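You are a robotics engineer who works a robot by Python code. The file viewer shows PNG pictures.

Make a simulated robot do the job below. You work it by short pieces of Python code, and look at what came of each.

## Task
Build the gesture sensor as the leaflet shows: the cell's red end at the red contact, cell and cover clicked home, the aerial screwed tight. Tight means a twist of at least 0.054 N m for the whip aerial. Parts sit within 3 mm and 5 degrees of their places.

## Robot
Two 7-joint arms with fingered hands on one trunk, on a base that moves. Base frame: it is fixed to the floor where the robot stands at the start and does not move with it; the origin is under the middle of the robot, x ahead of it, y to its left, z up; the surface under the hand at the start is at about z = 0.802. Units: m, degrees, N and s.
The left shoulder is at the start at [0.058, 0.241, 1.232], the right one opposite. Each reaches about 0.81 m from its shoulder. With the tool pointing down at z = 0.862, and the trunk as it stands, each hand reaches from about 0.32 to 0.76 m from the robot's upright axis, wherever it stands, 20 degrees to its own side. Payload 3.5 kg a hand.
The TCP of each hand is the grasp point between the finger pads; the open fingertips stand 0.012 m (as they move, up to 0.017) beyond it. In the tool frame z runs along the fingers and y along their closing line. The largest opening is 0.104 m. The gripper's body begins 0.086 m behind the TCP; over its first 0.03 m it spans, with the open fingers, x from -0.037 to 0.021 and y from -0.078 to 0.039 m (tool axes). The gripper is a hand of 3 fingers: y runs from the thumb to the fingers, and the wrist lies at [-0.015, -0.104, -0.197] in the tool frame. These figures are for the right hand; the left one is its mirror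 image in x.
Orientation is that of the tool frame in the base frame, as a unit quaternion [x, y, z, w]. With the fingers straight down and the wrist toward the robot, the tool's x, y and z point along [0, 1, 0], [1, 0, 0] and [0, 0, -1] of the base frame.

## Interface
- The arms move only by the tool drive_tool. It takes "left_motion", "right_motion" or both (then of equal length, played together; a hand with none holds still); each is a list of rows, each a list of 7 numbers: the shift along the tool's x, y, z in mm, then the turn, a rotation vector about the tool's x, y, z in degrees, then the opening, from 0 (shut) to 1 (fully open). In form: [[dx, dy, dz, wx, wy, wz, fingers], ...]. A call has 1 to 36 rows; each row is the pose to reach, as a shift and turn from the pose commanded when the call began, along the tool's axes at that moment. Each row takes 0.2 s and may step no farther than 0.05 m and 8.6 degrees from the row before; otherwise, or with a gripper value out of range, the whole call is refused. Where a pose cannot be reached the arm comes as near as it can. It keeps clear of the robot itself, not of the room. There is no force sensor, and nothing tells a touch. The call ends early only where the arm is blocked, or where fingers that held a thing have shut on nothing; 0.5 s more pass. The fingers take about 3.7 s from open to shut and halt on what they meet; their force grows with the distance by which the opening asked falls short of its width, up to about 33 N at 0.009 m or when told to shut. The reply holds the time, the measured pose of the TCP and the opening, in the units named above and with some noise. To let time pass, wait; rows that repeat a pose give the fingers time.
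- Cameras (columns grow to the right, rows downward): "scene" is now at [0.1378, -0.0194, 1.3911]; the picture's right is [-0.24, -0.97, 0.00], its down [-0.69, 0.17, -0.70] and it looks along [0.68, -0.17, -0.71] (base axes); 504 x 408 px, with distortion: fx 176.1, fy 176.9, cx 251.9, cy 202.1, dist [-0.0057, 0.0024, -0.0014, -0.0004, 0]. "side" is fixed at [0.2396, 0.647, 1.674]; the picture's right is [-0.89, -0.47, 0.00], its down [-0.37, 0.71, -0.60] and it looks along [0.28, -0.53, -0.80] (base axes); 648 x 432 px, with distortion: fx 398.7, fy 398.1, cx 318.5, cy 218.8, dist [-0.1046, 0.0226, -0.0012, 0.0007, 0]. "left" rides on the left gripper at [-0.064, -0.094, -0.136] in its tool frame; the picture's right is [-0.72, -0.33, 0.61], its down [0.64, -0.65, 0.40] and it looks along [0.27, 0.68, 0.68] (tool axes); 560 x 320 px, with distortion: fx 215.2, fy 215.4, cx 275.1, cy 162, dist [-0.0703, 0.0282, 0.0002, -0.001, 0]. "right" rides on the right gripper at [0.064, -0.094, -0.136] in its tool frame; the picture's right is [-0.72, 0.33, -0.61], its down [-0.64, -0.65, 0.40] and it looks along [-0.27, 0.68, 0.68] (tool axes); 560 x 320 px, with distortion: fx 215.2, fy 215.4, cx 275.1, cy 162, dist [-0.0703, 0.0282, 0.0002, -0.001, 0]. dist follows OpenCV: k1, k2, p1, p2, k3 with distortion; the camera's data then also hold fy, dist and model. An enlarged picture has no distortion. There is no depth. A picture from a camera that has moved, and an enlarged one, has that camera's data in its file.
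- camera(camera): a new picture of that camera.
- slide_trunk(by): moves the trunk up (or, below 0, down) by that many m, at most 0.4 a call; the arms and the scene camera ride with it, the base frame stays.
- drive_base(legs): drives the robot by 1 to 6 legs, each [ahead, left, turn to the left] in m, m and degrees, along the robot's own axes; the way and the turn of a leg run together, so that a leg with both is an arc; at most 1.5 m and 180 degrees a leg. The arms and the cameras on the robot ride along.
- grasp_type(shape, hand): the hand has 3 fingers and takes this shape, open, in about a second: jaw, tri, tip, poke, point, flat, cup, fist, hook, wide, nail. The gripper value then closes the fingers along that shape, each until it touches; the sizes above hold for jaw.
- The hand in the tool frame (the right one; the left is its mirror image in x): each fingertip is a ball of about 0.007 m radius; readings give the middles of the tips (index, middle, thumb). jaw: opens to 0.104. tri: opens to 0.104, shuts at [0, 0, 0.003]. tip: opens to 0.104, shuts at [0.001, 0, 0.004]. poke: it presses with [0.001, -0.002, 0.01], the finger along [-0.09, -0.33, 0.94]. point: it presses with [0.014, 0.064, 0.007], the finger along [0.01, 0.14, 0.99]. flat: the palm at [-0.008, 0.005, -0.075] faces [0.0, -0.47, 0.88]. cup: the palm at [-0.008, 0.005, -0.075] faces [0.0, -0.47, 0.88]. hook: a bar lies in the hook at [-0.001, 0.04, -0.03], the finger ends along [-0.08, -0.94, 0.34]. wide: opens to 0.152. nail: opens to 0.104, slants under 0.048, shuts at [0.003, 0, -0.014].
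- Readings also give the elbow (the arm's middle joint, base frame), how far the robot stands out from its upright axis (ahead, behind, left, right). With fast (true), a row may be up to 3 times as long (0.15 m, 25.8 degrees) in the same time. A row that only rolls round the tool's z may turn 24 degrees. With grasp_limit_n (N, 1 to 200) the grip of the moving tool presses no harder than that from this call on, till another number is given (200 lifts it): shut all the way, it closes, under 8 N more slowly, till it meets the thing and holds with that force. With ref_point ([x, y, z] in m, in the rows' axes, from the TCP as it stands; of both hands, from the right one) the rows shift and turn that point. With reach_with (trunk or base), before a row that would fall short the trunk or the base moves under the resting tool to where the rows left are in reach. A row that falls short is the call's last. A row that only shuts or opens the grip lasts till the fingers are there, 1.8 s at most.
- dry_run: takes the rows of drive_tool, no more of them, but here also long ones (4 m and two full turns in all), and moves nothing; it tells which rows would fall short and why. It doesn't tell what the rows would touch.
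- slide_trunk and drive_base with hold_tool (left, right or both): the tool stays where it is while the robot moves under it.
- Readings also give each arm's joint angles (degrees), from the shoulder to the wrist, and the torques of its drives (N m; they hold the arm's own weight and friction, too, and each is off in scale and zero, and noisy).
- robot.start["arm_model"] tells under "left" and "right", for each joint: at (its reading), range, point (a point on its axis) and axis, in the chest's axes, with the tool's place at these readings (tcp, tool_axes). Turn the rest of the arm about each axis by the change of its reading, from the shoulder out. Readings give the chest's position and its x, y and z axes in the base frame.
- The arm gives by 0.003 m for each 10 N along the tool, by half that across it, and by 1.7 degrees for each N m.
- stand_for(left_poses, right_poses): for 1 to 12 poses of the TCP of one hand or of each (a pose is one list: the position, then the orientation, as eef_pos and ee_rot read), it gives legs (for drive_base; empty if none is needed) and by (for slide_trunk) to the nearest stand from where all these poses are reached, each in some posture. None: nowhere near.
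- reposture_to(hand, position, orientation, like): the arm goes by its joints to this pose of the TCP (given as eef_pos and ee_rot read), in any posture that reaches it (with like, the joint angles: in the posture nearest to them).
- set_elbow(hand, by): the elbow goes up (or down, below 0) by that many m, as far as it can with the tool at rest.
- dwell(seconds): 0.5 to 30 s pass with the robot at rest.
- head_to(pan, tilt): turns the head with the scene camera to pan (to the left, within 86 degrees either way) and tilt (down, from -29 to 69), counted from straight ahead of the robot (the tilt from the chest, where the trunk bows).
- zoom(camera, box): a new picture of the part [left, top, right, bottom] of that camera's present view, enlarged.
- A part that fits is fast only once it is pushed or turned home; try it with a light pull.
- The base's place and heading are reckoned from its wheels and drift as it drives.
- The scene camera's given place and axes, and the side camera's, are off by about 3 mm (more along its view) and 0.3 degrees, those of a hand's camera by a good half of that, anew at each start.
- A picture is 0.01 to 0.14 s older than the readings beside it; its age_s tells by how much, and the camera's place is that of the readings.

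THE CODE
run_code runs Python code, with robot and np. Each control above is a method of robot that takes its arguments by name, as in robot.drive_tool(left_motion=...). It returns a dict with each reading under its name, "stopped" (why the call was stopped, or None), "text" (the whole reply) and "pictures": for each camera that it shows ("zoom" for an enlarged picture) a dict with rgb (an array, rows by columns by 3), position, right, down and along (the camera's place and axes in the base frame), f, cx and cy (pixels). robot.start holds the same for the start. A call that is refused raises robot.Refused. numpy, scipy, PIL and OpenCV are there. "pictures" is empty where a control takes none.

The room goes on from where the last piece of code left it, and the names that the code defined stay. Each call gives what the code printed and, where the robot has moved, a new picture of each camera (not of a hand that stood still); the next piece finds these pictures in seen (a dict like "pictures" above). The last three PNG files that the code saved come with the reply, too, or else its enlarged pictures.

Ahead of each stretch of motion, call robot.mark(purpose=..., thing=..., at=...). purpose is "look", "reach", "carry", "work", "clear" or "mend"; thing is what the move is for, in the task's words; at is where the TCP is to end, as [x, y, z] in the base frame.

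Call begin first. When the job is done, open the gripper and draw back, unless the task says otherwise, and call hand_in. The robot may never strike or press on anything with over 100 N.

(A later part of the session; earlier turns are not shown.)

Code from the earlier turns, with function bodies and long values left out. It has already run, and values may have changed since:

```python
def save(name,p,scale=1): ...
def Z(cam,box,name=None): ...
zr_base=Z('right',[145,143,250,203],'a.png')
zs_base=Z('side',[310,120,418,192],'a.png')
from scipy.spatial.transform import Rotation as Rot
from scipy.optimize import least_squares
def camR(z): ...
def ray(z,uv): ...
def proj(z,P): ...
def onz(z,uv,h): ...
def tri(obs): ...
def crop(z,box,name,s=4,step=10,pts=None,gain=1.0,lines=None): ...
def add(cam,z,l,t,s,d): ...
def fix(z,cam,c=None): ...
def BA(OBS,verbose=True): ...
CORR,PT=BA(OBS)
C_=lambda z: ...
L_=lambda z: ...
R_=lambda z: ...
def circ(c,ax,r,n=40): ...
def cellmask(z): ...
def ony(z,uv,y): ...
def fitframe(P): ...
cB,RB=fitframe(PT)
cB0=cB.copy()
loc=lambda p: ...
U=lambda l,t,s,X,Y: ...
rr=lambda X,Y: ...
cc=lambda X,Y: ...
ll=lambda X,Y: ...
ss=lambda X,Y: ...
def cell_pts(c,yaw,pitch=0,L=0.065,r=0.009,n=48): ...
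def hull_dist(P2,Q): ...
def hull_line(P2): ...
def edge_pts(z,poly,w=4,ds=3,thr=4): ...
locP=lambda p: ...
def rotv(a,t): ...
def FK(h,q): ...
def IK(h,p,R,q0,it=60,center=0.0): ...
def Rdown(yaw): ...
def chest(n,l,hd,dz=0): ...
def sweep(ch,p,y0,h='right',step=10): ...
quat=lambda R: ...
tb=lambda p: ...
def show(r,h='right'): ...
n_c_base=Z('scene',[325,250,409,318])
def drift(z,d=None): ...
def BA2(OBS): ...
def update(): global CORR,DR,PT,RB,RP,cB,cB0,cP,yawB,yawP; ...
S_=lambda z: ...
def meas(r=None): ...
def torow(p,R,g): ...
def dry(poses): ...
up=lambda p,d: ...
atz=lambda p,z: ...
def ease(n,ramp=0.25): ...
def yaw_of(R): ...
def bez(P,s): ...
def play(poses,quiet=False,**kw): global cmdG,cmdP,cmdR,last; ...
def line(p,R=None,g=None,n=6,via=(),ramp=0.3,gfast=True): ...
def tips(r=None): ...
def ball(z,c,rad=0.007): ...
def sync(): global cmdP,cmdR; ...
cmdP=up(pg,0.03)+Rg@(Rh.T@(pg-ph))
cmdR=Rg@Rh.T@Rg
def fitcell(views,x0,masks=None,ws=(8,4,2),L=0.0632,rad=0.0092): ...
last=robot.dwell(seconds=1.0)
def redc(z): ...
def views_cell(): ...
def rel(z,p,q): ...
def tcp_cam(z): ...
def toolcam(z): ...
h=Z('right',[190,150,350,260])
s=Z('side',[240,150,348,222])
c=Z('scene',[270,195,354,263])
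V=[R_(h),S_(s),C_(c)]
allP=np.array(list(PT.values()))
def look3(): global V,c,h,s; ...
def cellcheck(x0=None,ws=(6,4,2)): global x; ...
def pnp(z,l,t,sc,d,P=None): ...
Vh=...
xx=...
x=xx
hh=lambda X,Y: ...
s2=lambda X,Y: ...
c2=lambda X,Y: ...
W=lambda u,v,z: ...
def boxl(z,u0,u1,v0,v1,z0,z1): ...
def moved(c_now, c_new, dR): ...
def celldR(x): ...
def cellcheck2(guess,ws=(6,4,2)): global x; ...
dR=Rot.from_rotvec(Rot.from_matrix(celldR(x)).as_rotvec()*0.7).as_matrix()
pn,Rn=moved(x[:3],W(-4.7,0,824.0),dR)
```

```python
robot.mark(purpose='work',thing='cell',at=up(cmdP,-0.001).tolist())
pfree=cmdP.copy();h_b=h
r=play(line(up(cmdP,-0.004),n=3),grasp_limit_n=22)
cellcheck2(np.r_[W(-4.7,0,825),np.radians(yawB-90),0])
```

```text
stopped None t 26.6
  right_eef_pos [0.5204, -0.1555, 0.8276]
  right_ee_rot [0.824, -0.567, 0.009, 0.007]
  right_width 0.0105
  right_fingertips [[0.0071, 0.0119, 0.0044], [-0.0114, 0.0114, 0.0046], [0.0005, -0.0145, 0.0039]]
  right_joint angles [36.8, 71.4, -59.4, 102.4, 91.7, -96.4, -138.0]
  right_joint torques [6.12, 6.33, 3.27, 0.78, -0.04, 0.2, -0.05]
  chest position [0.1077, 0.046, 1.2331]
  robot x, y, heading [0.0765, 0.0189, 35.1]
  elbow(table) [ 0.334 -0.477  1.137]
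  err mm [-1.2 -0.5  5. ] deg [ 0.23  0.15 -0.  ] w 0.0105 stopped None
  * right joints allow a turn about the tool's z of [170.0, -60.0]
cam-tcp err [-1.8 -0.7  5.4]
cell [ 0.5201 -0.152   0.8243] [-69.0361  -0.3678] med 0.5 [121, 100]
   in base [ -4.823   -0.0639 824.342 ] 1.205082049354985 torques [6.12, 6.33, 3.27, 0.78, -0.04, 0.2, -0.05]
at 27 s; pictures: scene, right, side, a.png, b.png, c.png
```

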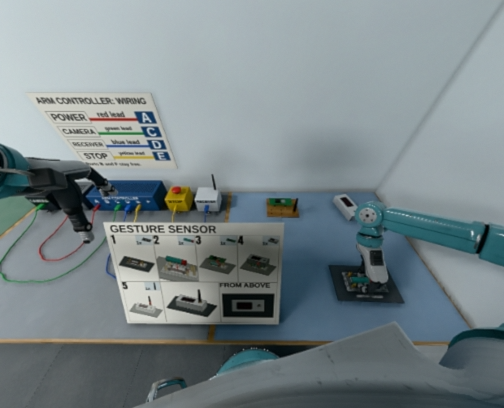

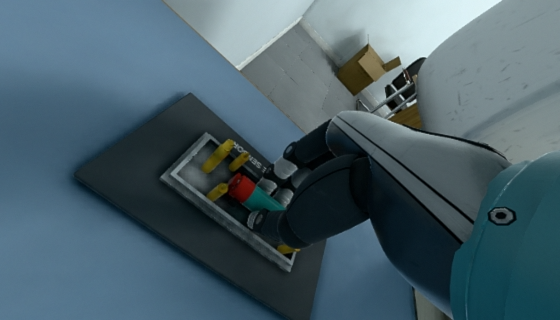

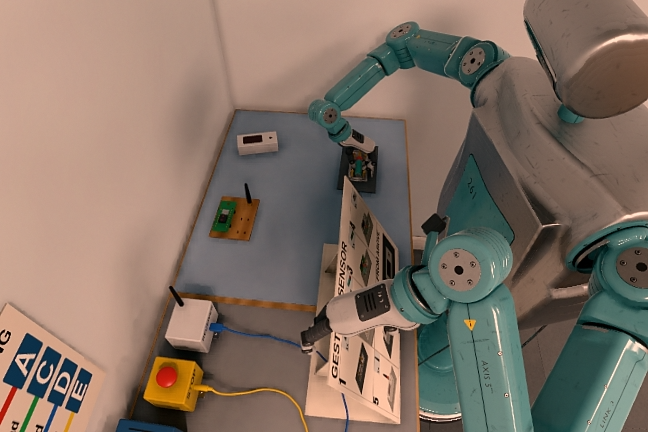

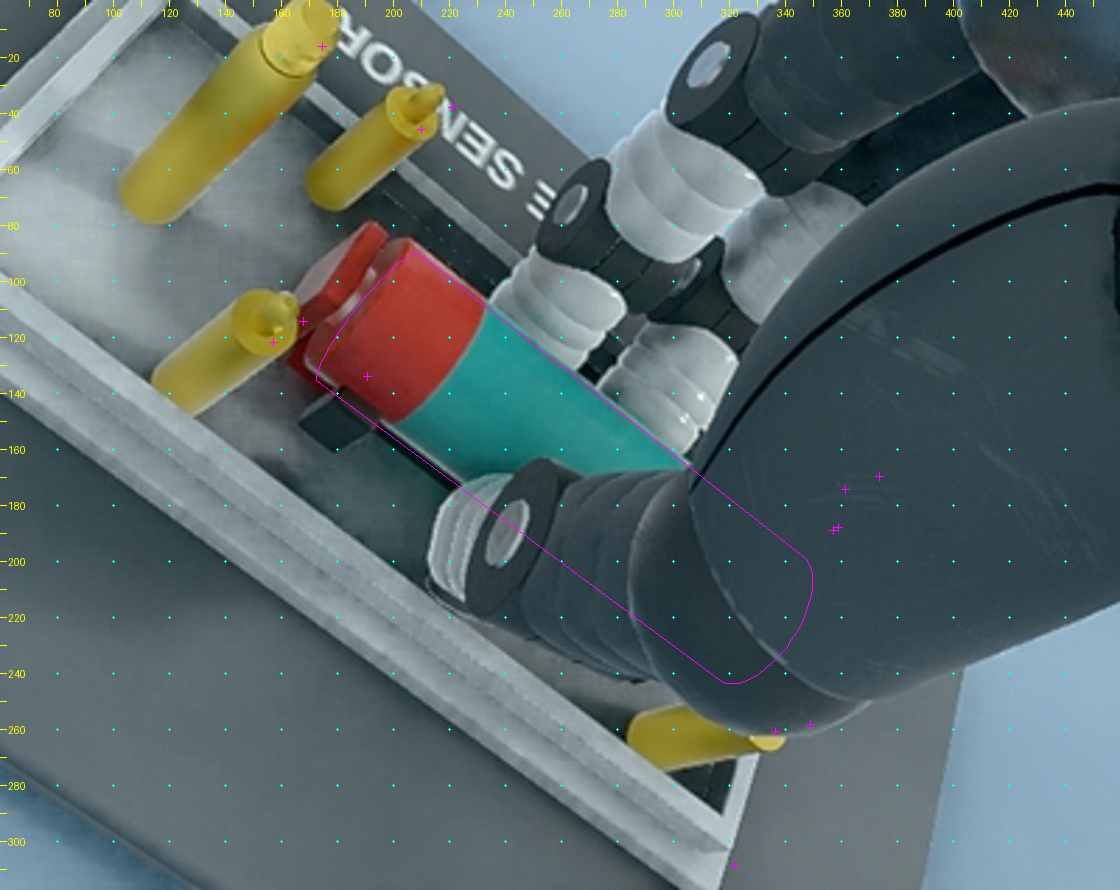

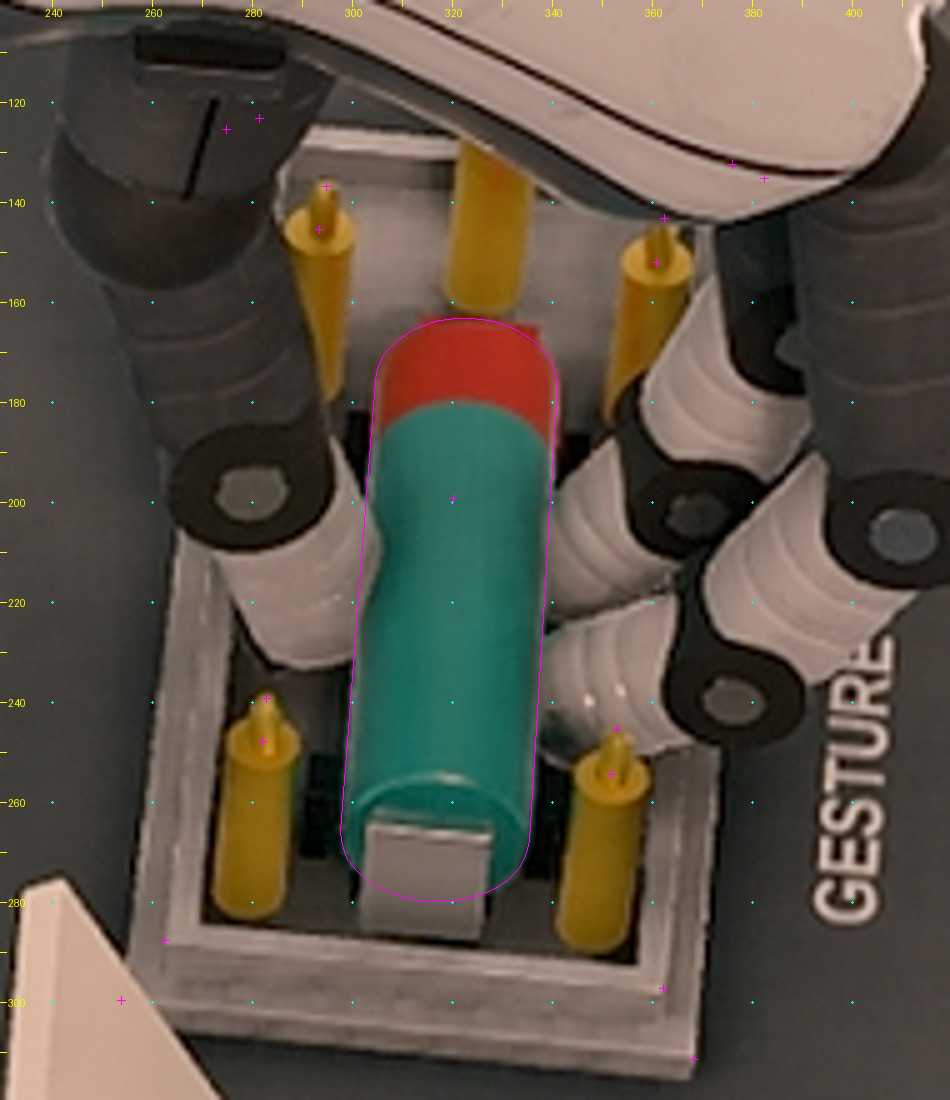

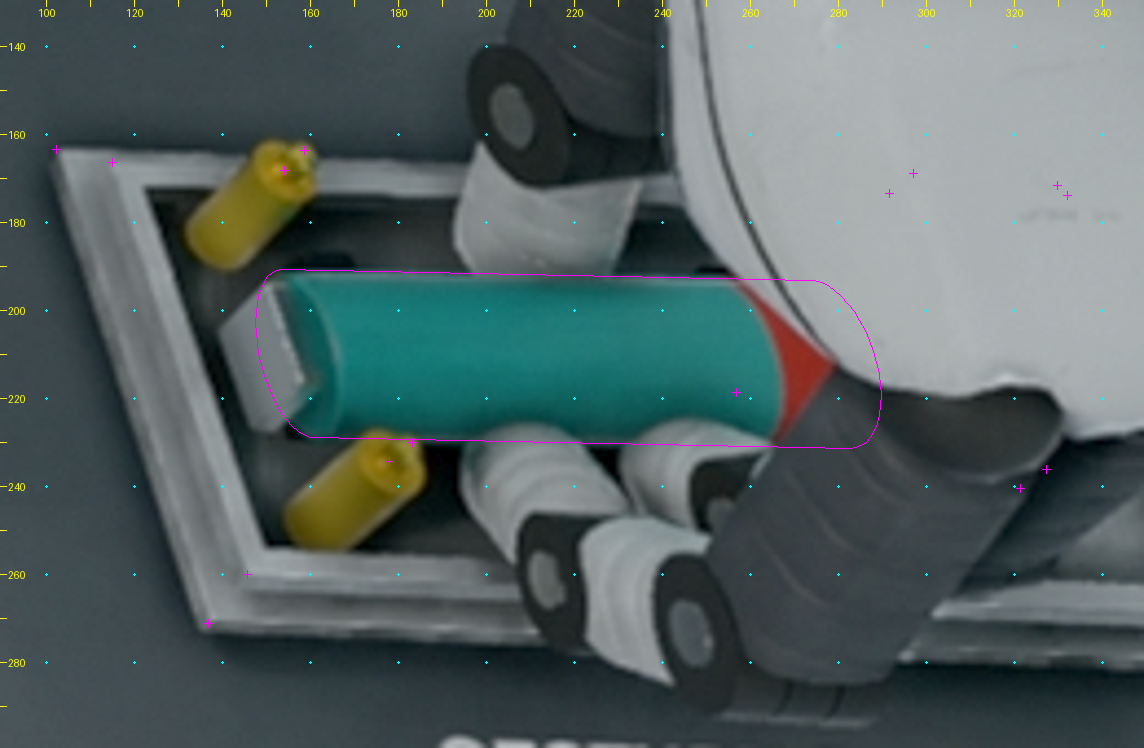

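```python
r=play(line(up(cmdP,-0.003),n=2),quiet=True)
cellcheck2(x,ws=(4,2));x_press=x.copy();s_press=s;c_press=c
crop(V[1],(230,100,420,320),'d.png',5,gain=1.4)
r=play(line(up(pfree,0.003),n=4),quiet=True)
cellcheck2(x,ws=(6,4,2))
a=np.hstack([s_press['rgb'][130:300,260:390],s['rgb'][130:300,260:390]]);save('b.png',a,4.5)
a=np.vstack([c_press['rgb'][160:260,120:300],c['rgb'][160:260,120:300]]);save('c.png',a,5)
```

```text
err mm [-1.  -1.   5.5] deg [ 0.23  0.15 -0.  ] w 0.0104 stopped None
cam-tcp err [-1.6 -0.6  7.7]
cell [ 0.5203 -0.1523  0.8237] [-69.0282  -0.4878] med 0.56 [116, 97]
   in base [ -4.4709  -0.0406 823.6629] 1.2130317154188788 torques [4.24, 5.36, 2.24, 0.47, -0.29, 0.97, -0.15]
  err mm [-2.1 -0.9 -0.6] deg [0.23 0.15 0.09] w 0.0102 stopped None
cam-tcp err [-2.4 -0.3 -1. ]
cell [ 0.5201 -0.152   0.8249] [-69.0488  -0.3062] med 0.45 [116, 101]
   in base [ -4.8263  -0.0932 824.9058] 1.1924788255254555 torques [9.4, 8.55, 5.49, 1.69, 0.85, -0.96, 0.08]
at 28 s; pictures: scene, side, a.png, b.png, c.png
```

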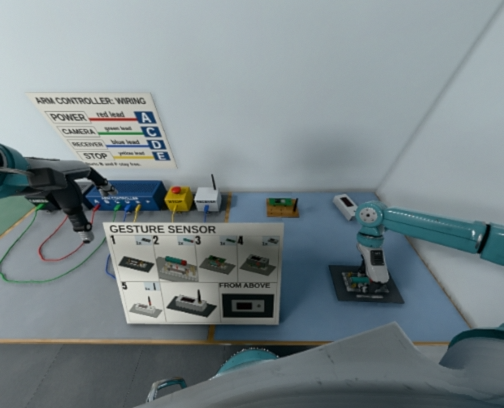

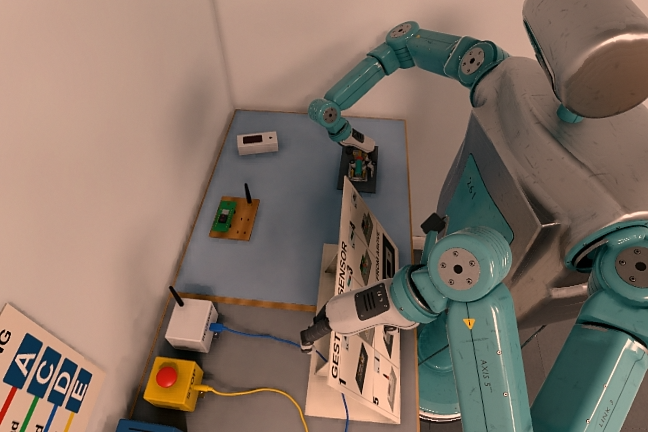

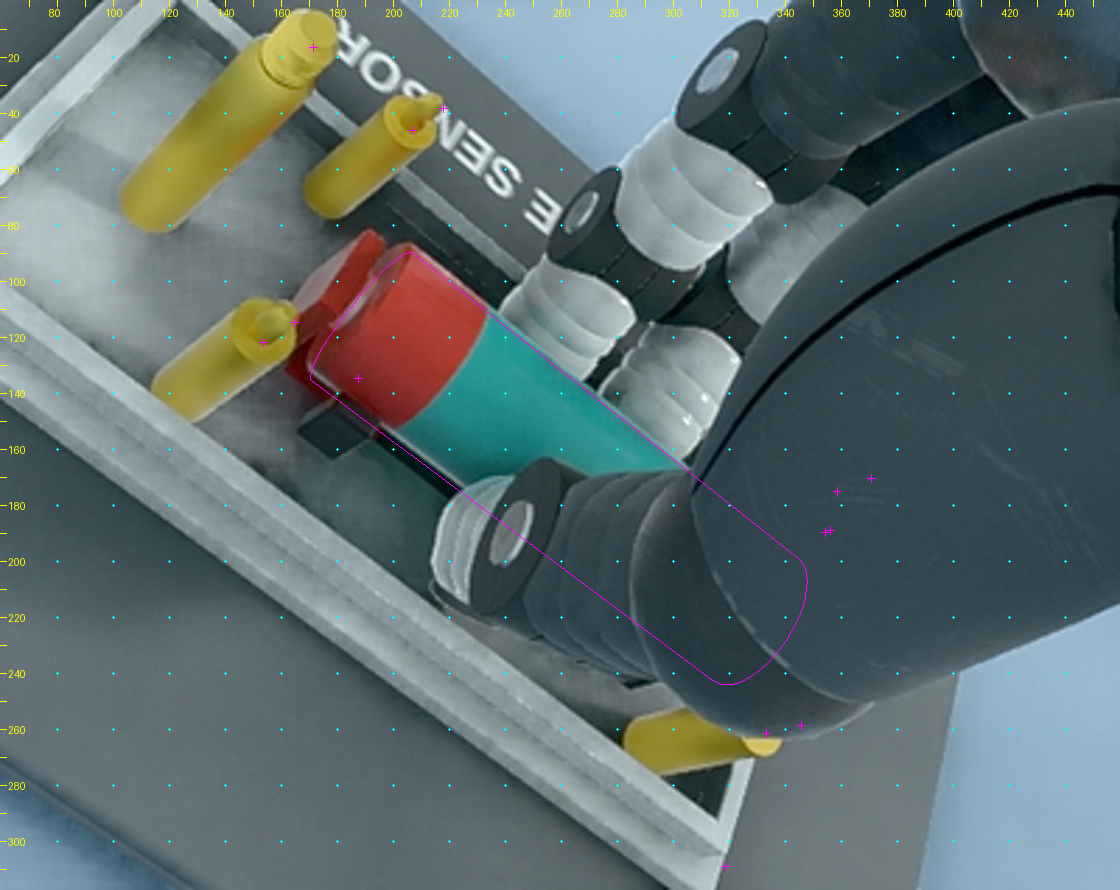

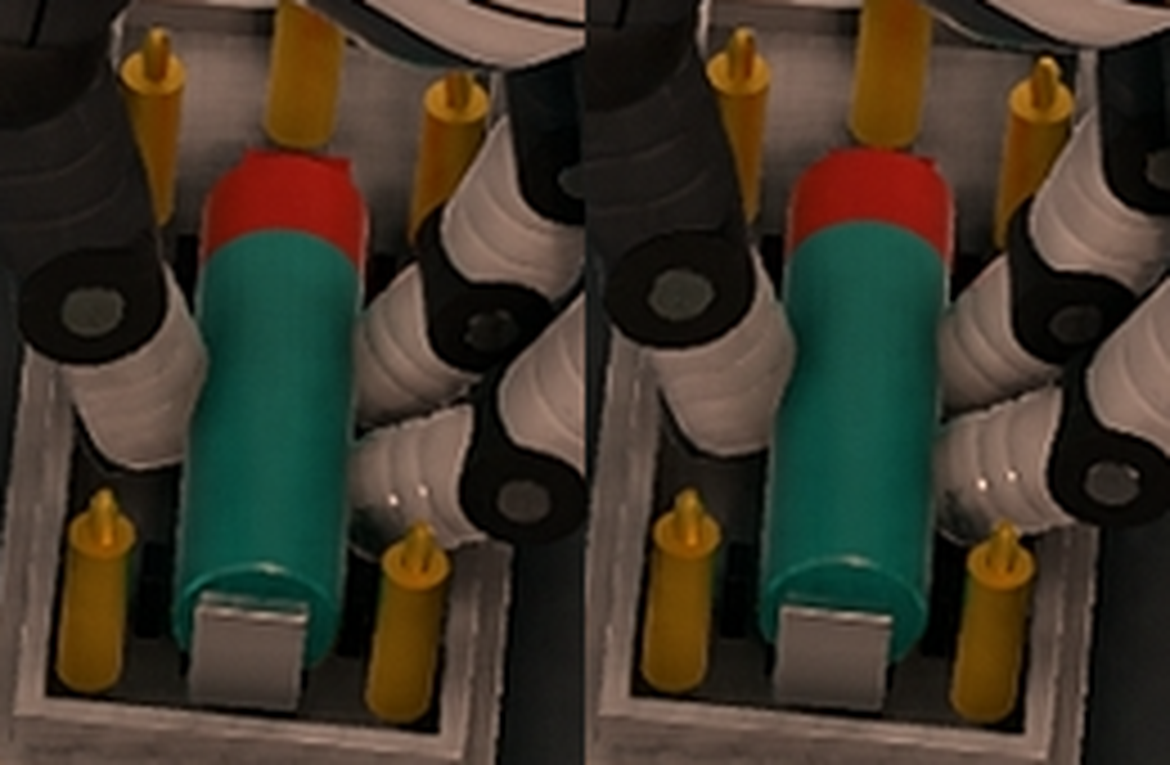

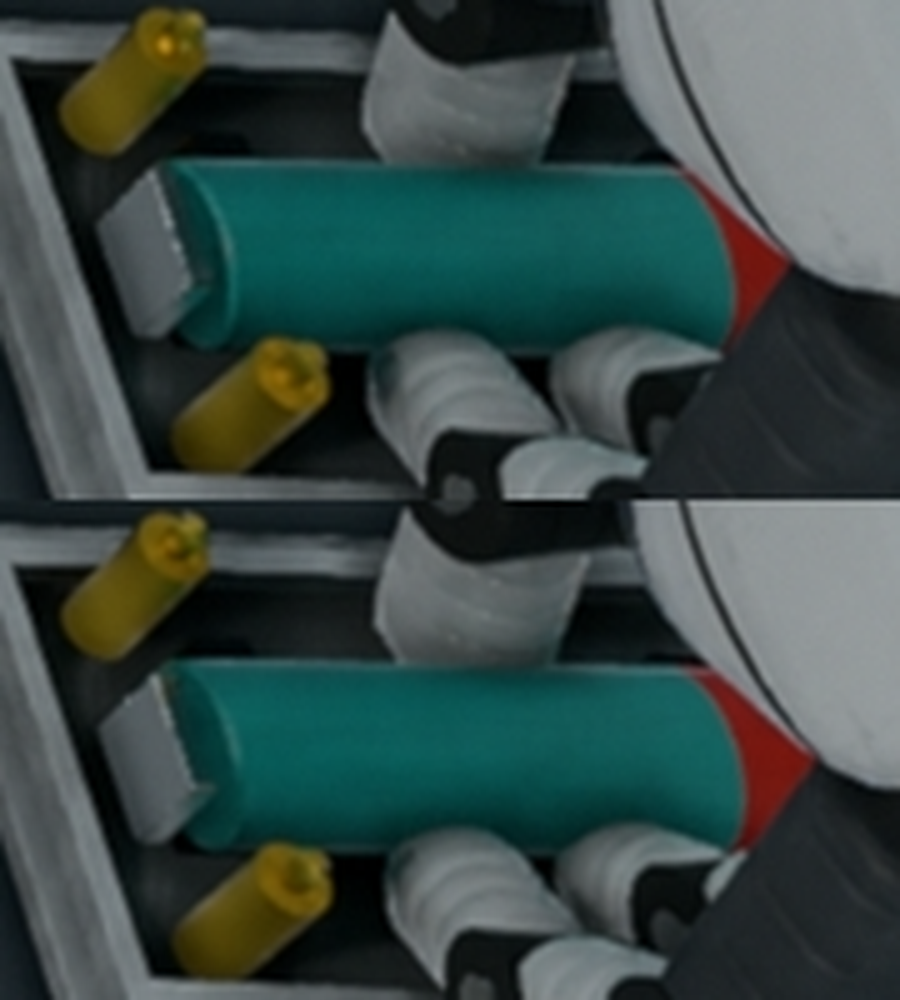

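```python
pn=up(pfree,0.0012)
robot.mark(purpose='clear',thing='cell',at=up(pn,0.035).tolist())
poses=[(pn,cmdR,0.0),(pn,cmdR,0.2)]+[(up(pn,d),cmdR,g) for d,g in ((0.002,0.2),(0.007,0.24),(0.016,0.24),(0.028,0.24),(0.035,0.24))]
r=play(poses)
cellcheck2(x,ws=(4,3,2))
```

```text
stopped None t 30.9
  right_eef_pos [0.5208, -0.1563, 0.8649]
  right_ee_rot [0.824, -0.566, 0.012, 0.01]
  right_width 0.0259
  right_fingertips [[0.0062, 0.0191, 0.0033], [-0.0109, 0.0186, 0.0031], [-0.0002, -0.0204, 0.0024]]
  right_joint angles [38.9, 74.6, -57.1, 107.3, 94.9, -100.0, -135.2]
  right_joint torques [6.77, 7.67, 4.3, 0.66, 0.51, -0.35, 0.0]
  chest position [0.107, 0.0468, 1.2337]
  robot x, y, heading [0.0765, 0.0188, 35.1]
  elbow(table) [ 0.329 -0.482  1.154]
  err mm [-0.8 -1.3  2.1] deg [-0.25  0.06  0.09] w 0.0259 stopped None
  * right joints allow a turn about the tool's z of [170.0, -60.0]
cam-tcp err [-2.1 -0.7  0.6]
cell [ 0.5202 -0.1523  0.8251] [-69.0512  -0.4858] med 0.31 [100, 118]
   in base [ -4.5132  -0.0684 825.0757] 1.190038320210249 torques [6.77, 7.67, 4.3, 0.66, 0.51, -0.35, 0.0]
at 31 s; pictures: scene, right, side, a.png, b.png, c.png
```

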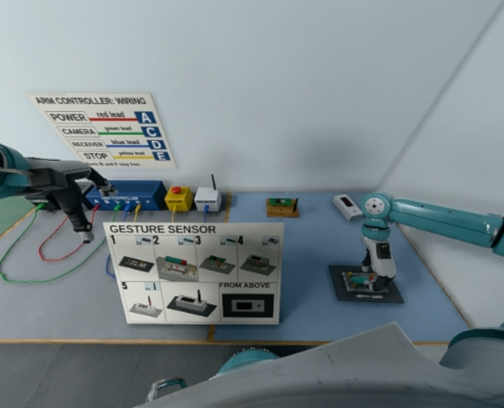

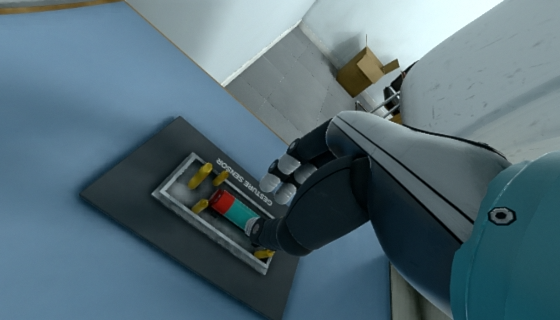

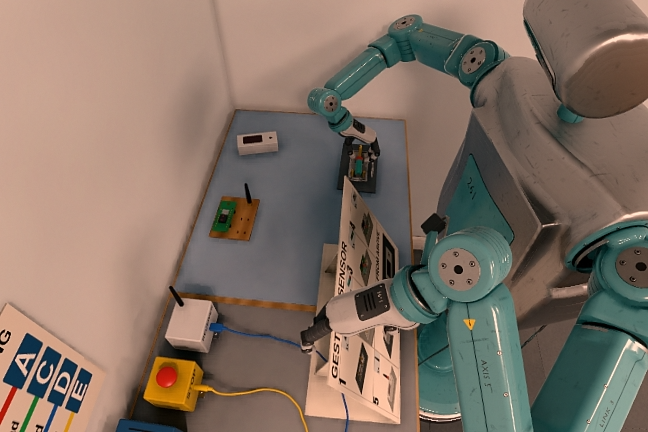

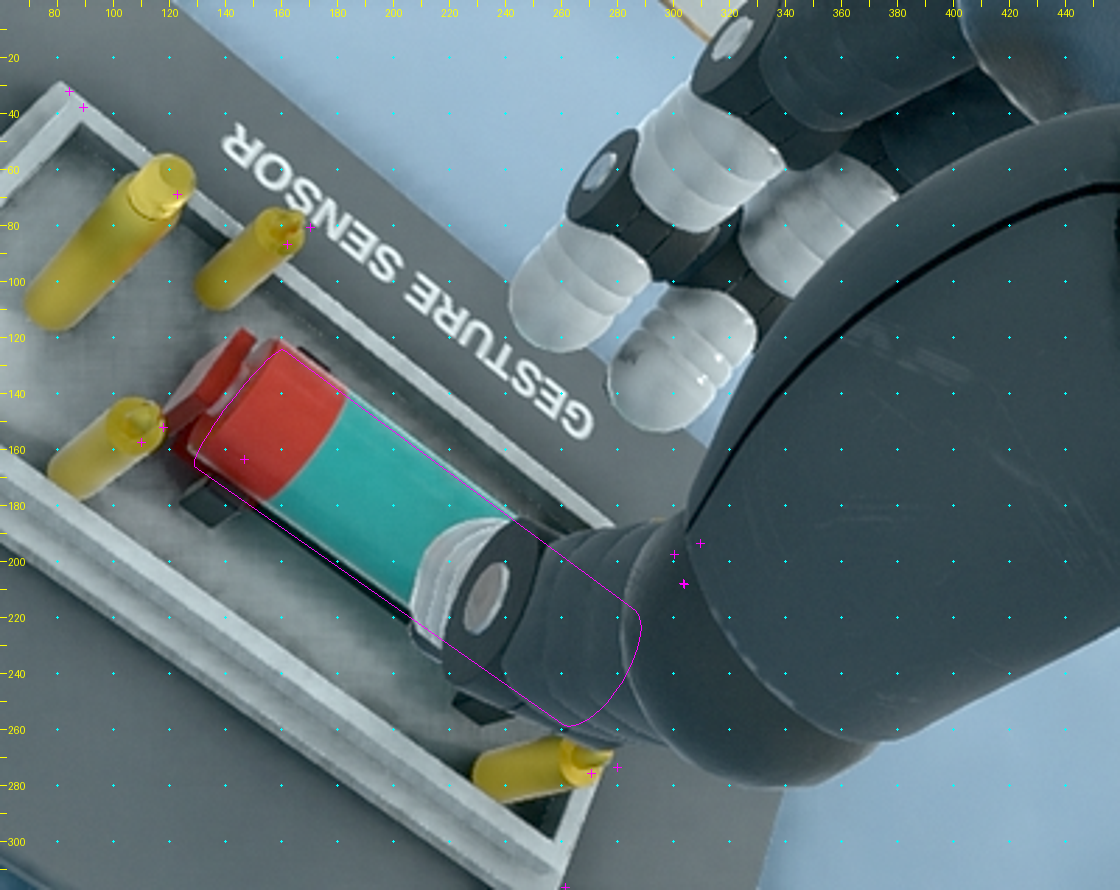

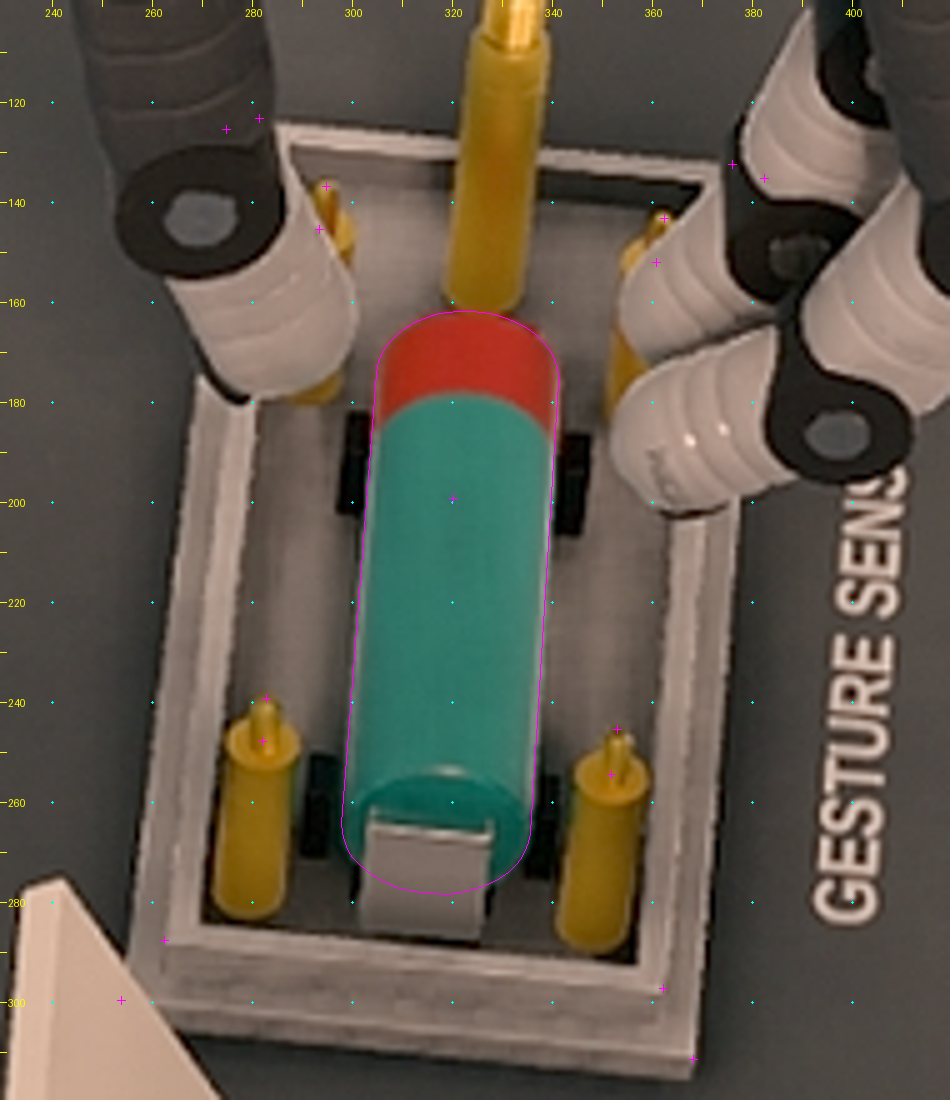

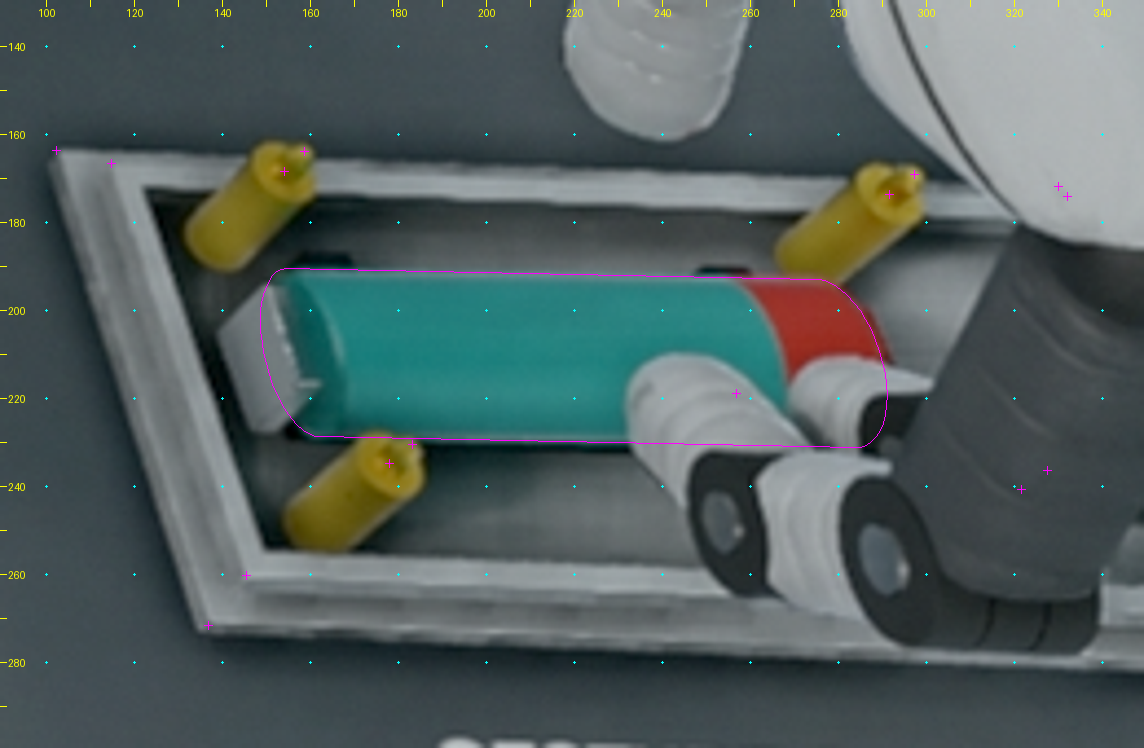

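```python
Rp=Rdown(yawB+180);pp=W(-4.5,0,843)+Rp@[0.0015,0.0008,0]+[0.0012,0.0008,0]
robot.mark(purpose='work',thing='cell',at=pp.tolist())
poses=line(up(pp,0.006),Rp,0.0,n=5)+[(up(pp,d),Rp,0.0) for d in (0.003,0.0,-0.003,-0.006,-0.009,-0.011)]
r=play(poses,grasp_limit_n=200)
cellcheck2(np.r_[W(-4.5,0,823.5),x[3:]],ws=(4,3,2))
```

```text
stopped None t 33.3
  right_eef_pos [0.5182, -0.154, 0.8402]
  right_ee_rot [0.819, -0.574, 0.001, 0.003]
  right_width 0.0
  right_fingertips [[0.0061, 0.0015, 0.0039], [-0.0107, -0.0007, 0.0023], [0.0, -0.0078, 0.0031]]
  right_joint angles [36.9, 72.9, -57.7, 103.7, 94.1, -97.0, -137.6]
  right_joint torques [3.19, 4.04, 1.32, -1.52, -1.44, 1.98, -0.22]
  chest position [0.1057, 0.0469, 1.2344]
  robot x, y, heading [0.0765, 0.0188, 35.1]
  elbow(table) [ 0.333 -0.478  1.144]
  err mm [-3.1 -0.8  8.2] deg [-0.35  0.1   0.19] w 0.0 stopped None
  * right joints allow a turn about the tool's z of [170.0, -60.0]
cam-tcp err [-1.3  0.4  9.4]
cell [ 0.5207 -0.1528  0.8234] [-68.9606   1.0701] med 0.25 [53, 55]
   in base [ -3.8557   0.2325 823.446 ] 1.2806527030327715 torques [3.19, 4.04, 1.32, -1.52, -1.44, 1.98, -0.22]
at 33 s; pictures: scene, right, side, a.png, b.png, c.png
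```

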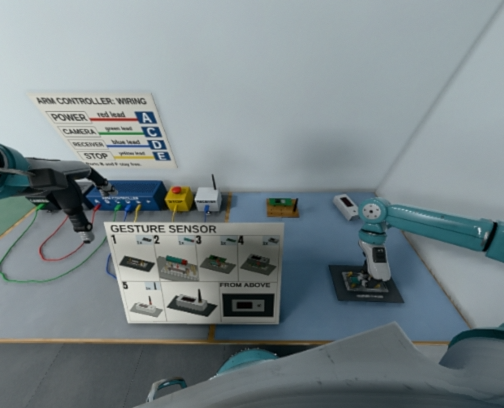

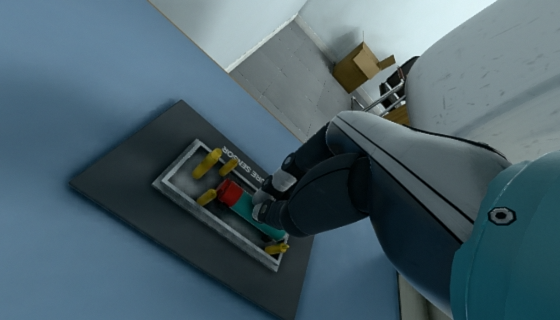

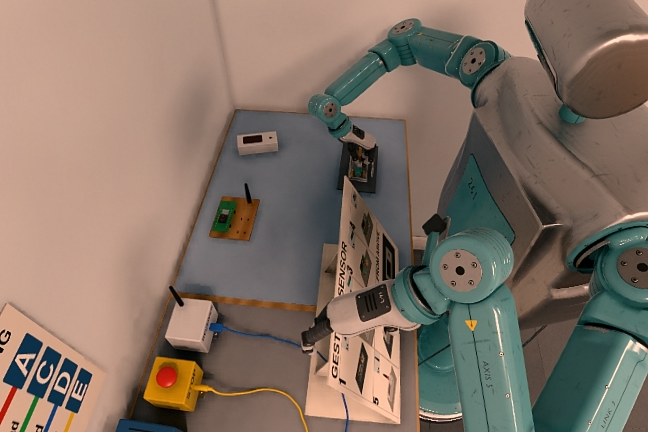

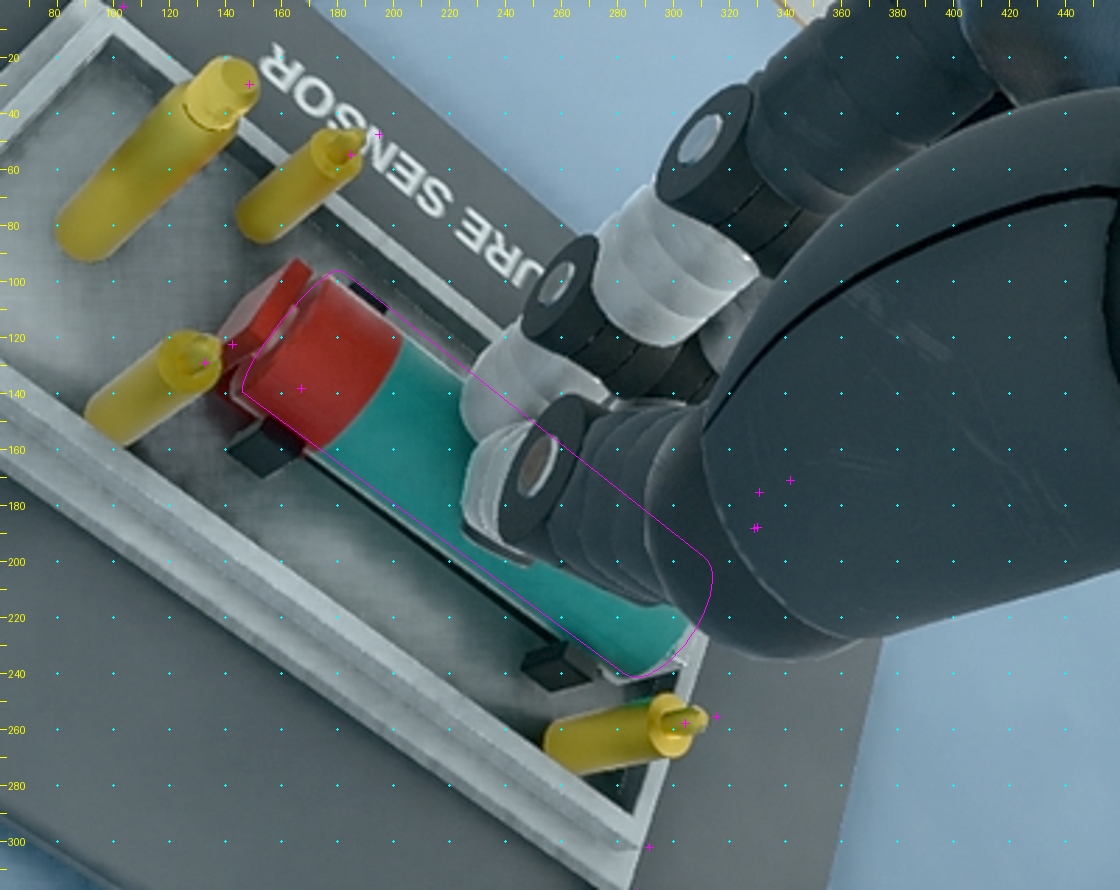

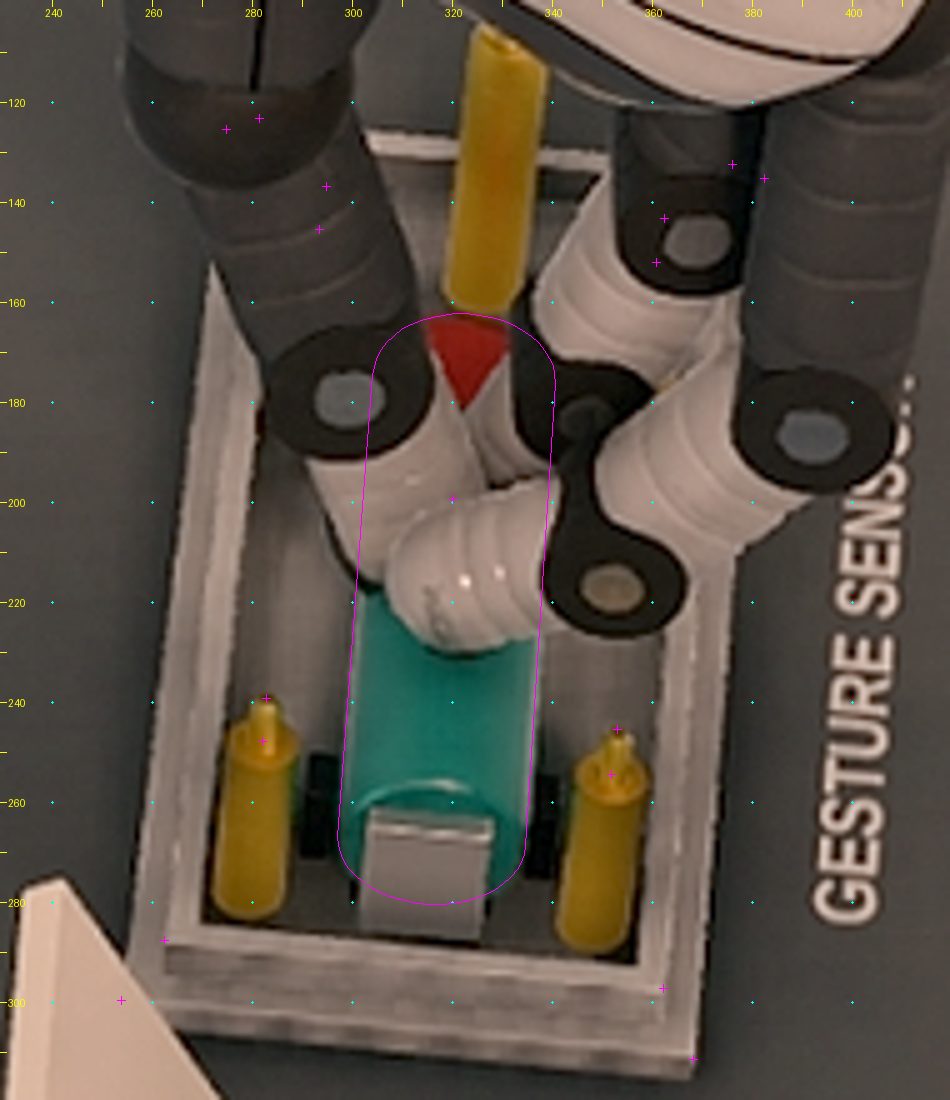

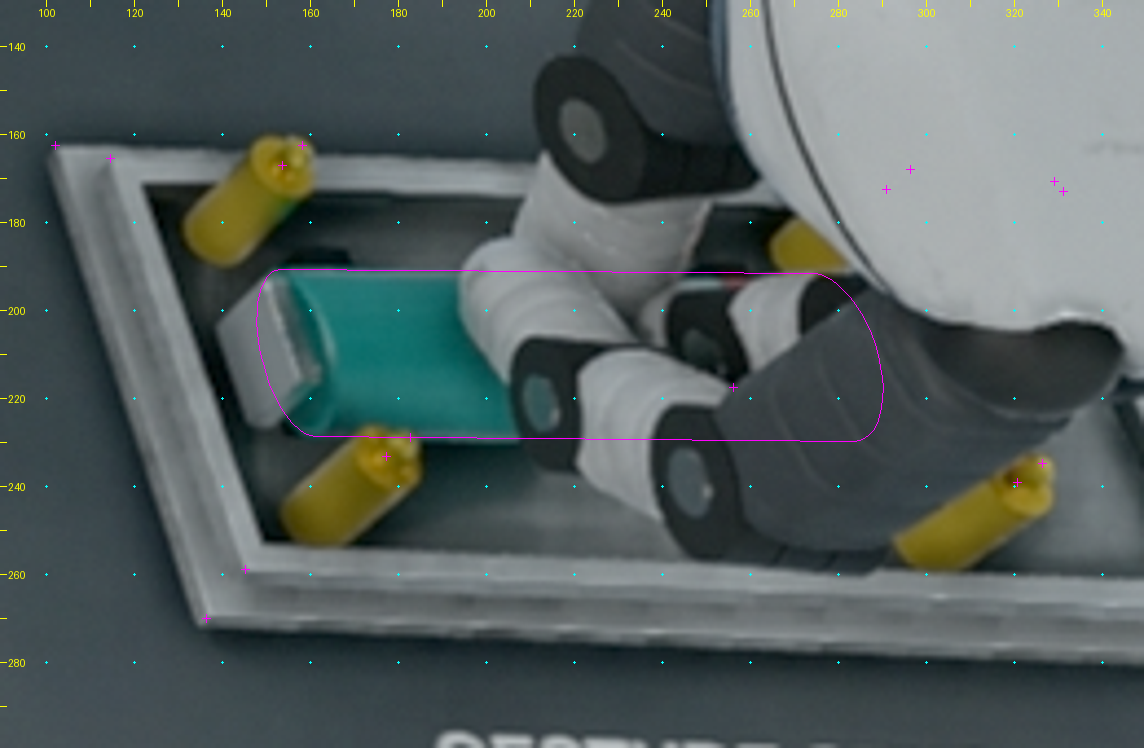

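```python
s_press2=s
r=play([(up(pp,d),Rp,g) for d,g in ((-0.006,0),(0.0,0),(0.006,0.0),(0.010,0.215),(0.011,0.215))],quiet=True)
cellcheck2(np.r_[W(-4.5,0,823.5),x[3],0],ws=(4,3,2))
Vh=V[0]
def hl(z): 
    a=z['rgb'][246:262,317:323].astype(float).mean(1)[:,0];a=a-a[:4].mean();a=np.clip(a,0,None);a[a<0.4*a[:14].max()]=0;a[14:]=0;return 246+(a*np.arange(len(a))).sum()/a.sum()
print(hl(s_press),hl(s_press2),hl(s))
```

```text
err mm [-0.7  0.2  0.7] deg [-0.25  0.04  0.19] w 0.0199 stopped None
cam-tcp err [-2.2 -0.9  0.9]
cell [ 0.5204 -0.1526  0.8229] [-69.4288  -0.4292] med 0.46 [107, 117]
   in base [ -4.2012  -0.0086 822.9002] 0.812449797387842 torques [7.41, 7.49, 4.18, 0.73, 0.43, -0.42, 0.05]
255.59012875536482 256.4796421961752 256.452566096423
at 35 s; pictures: scene, right, side, a.png, b.png, c.png
```

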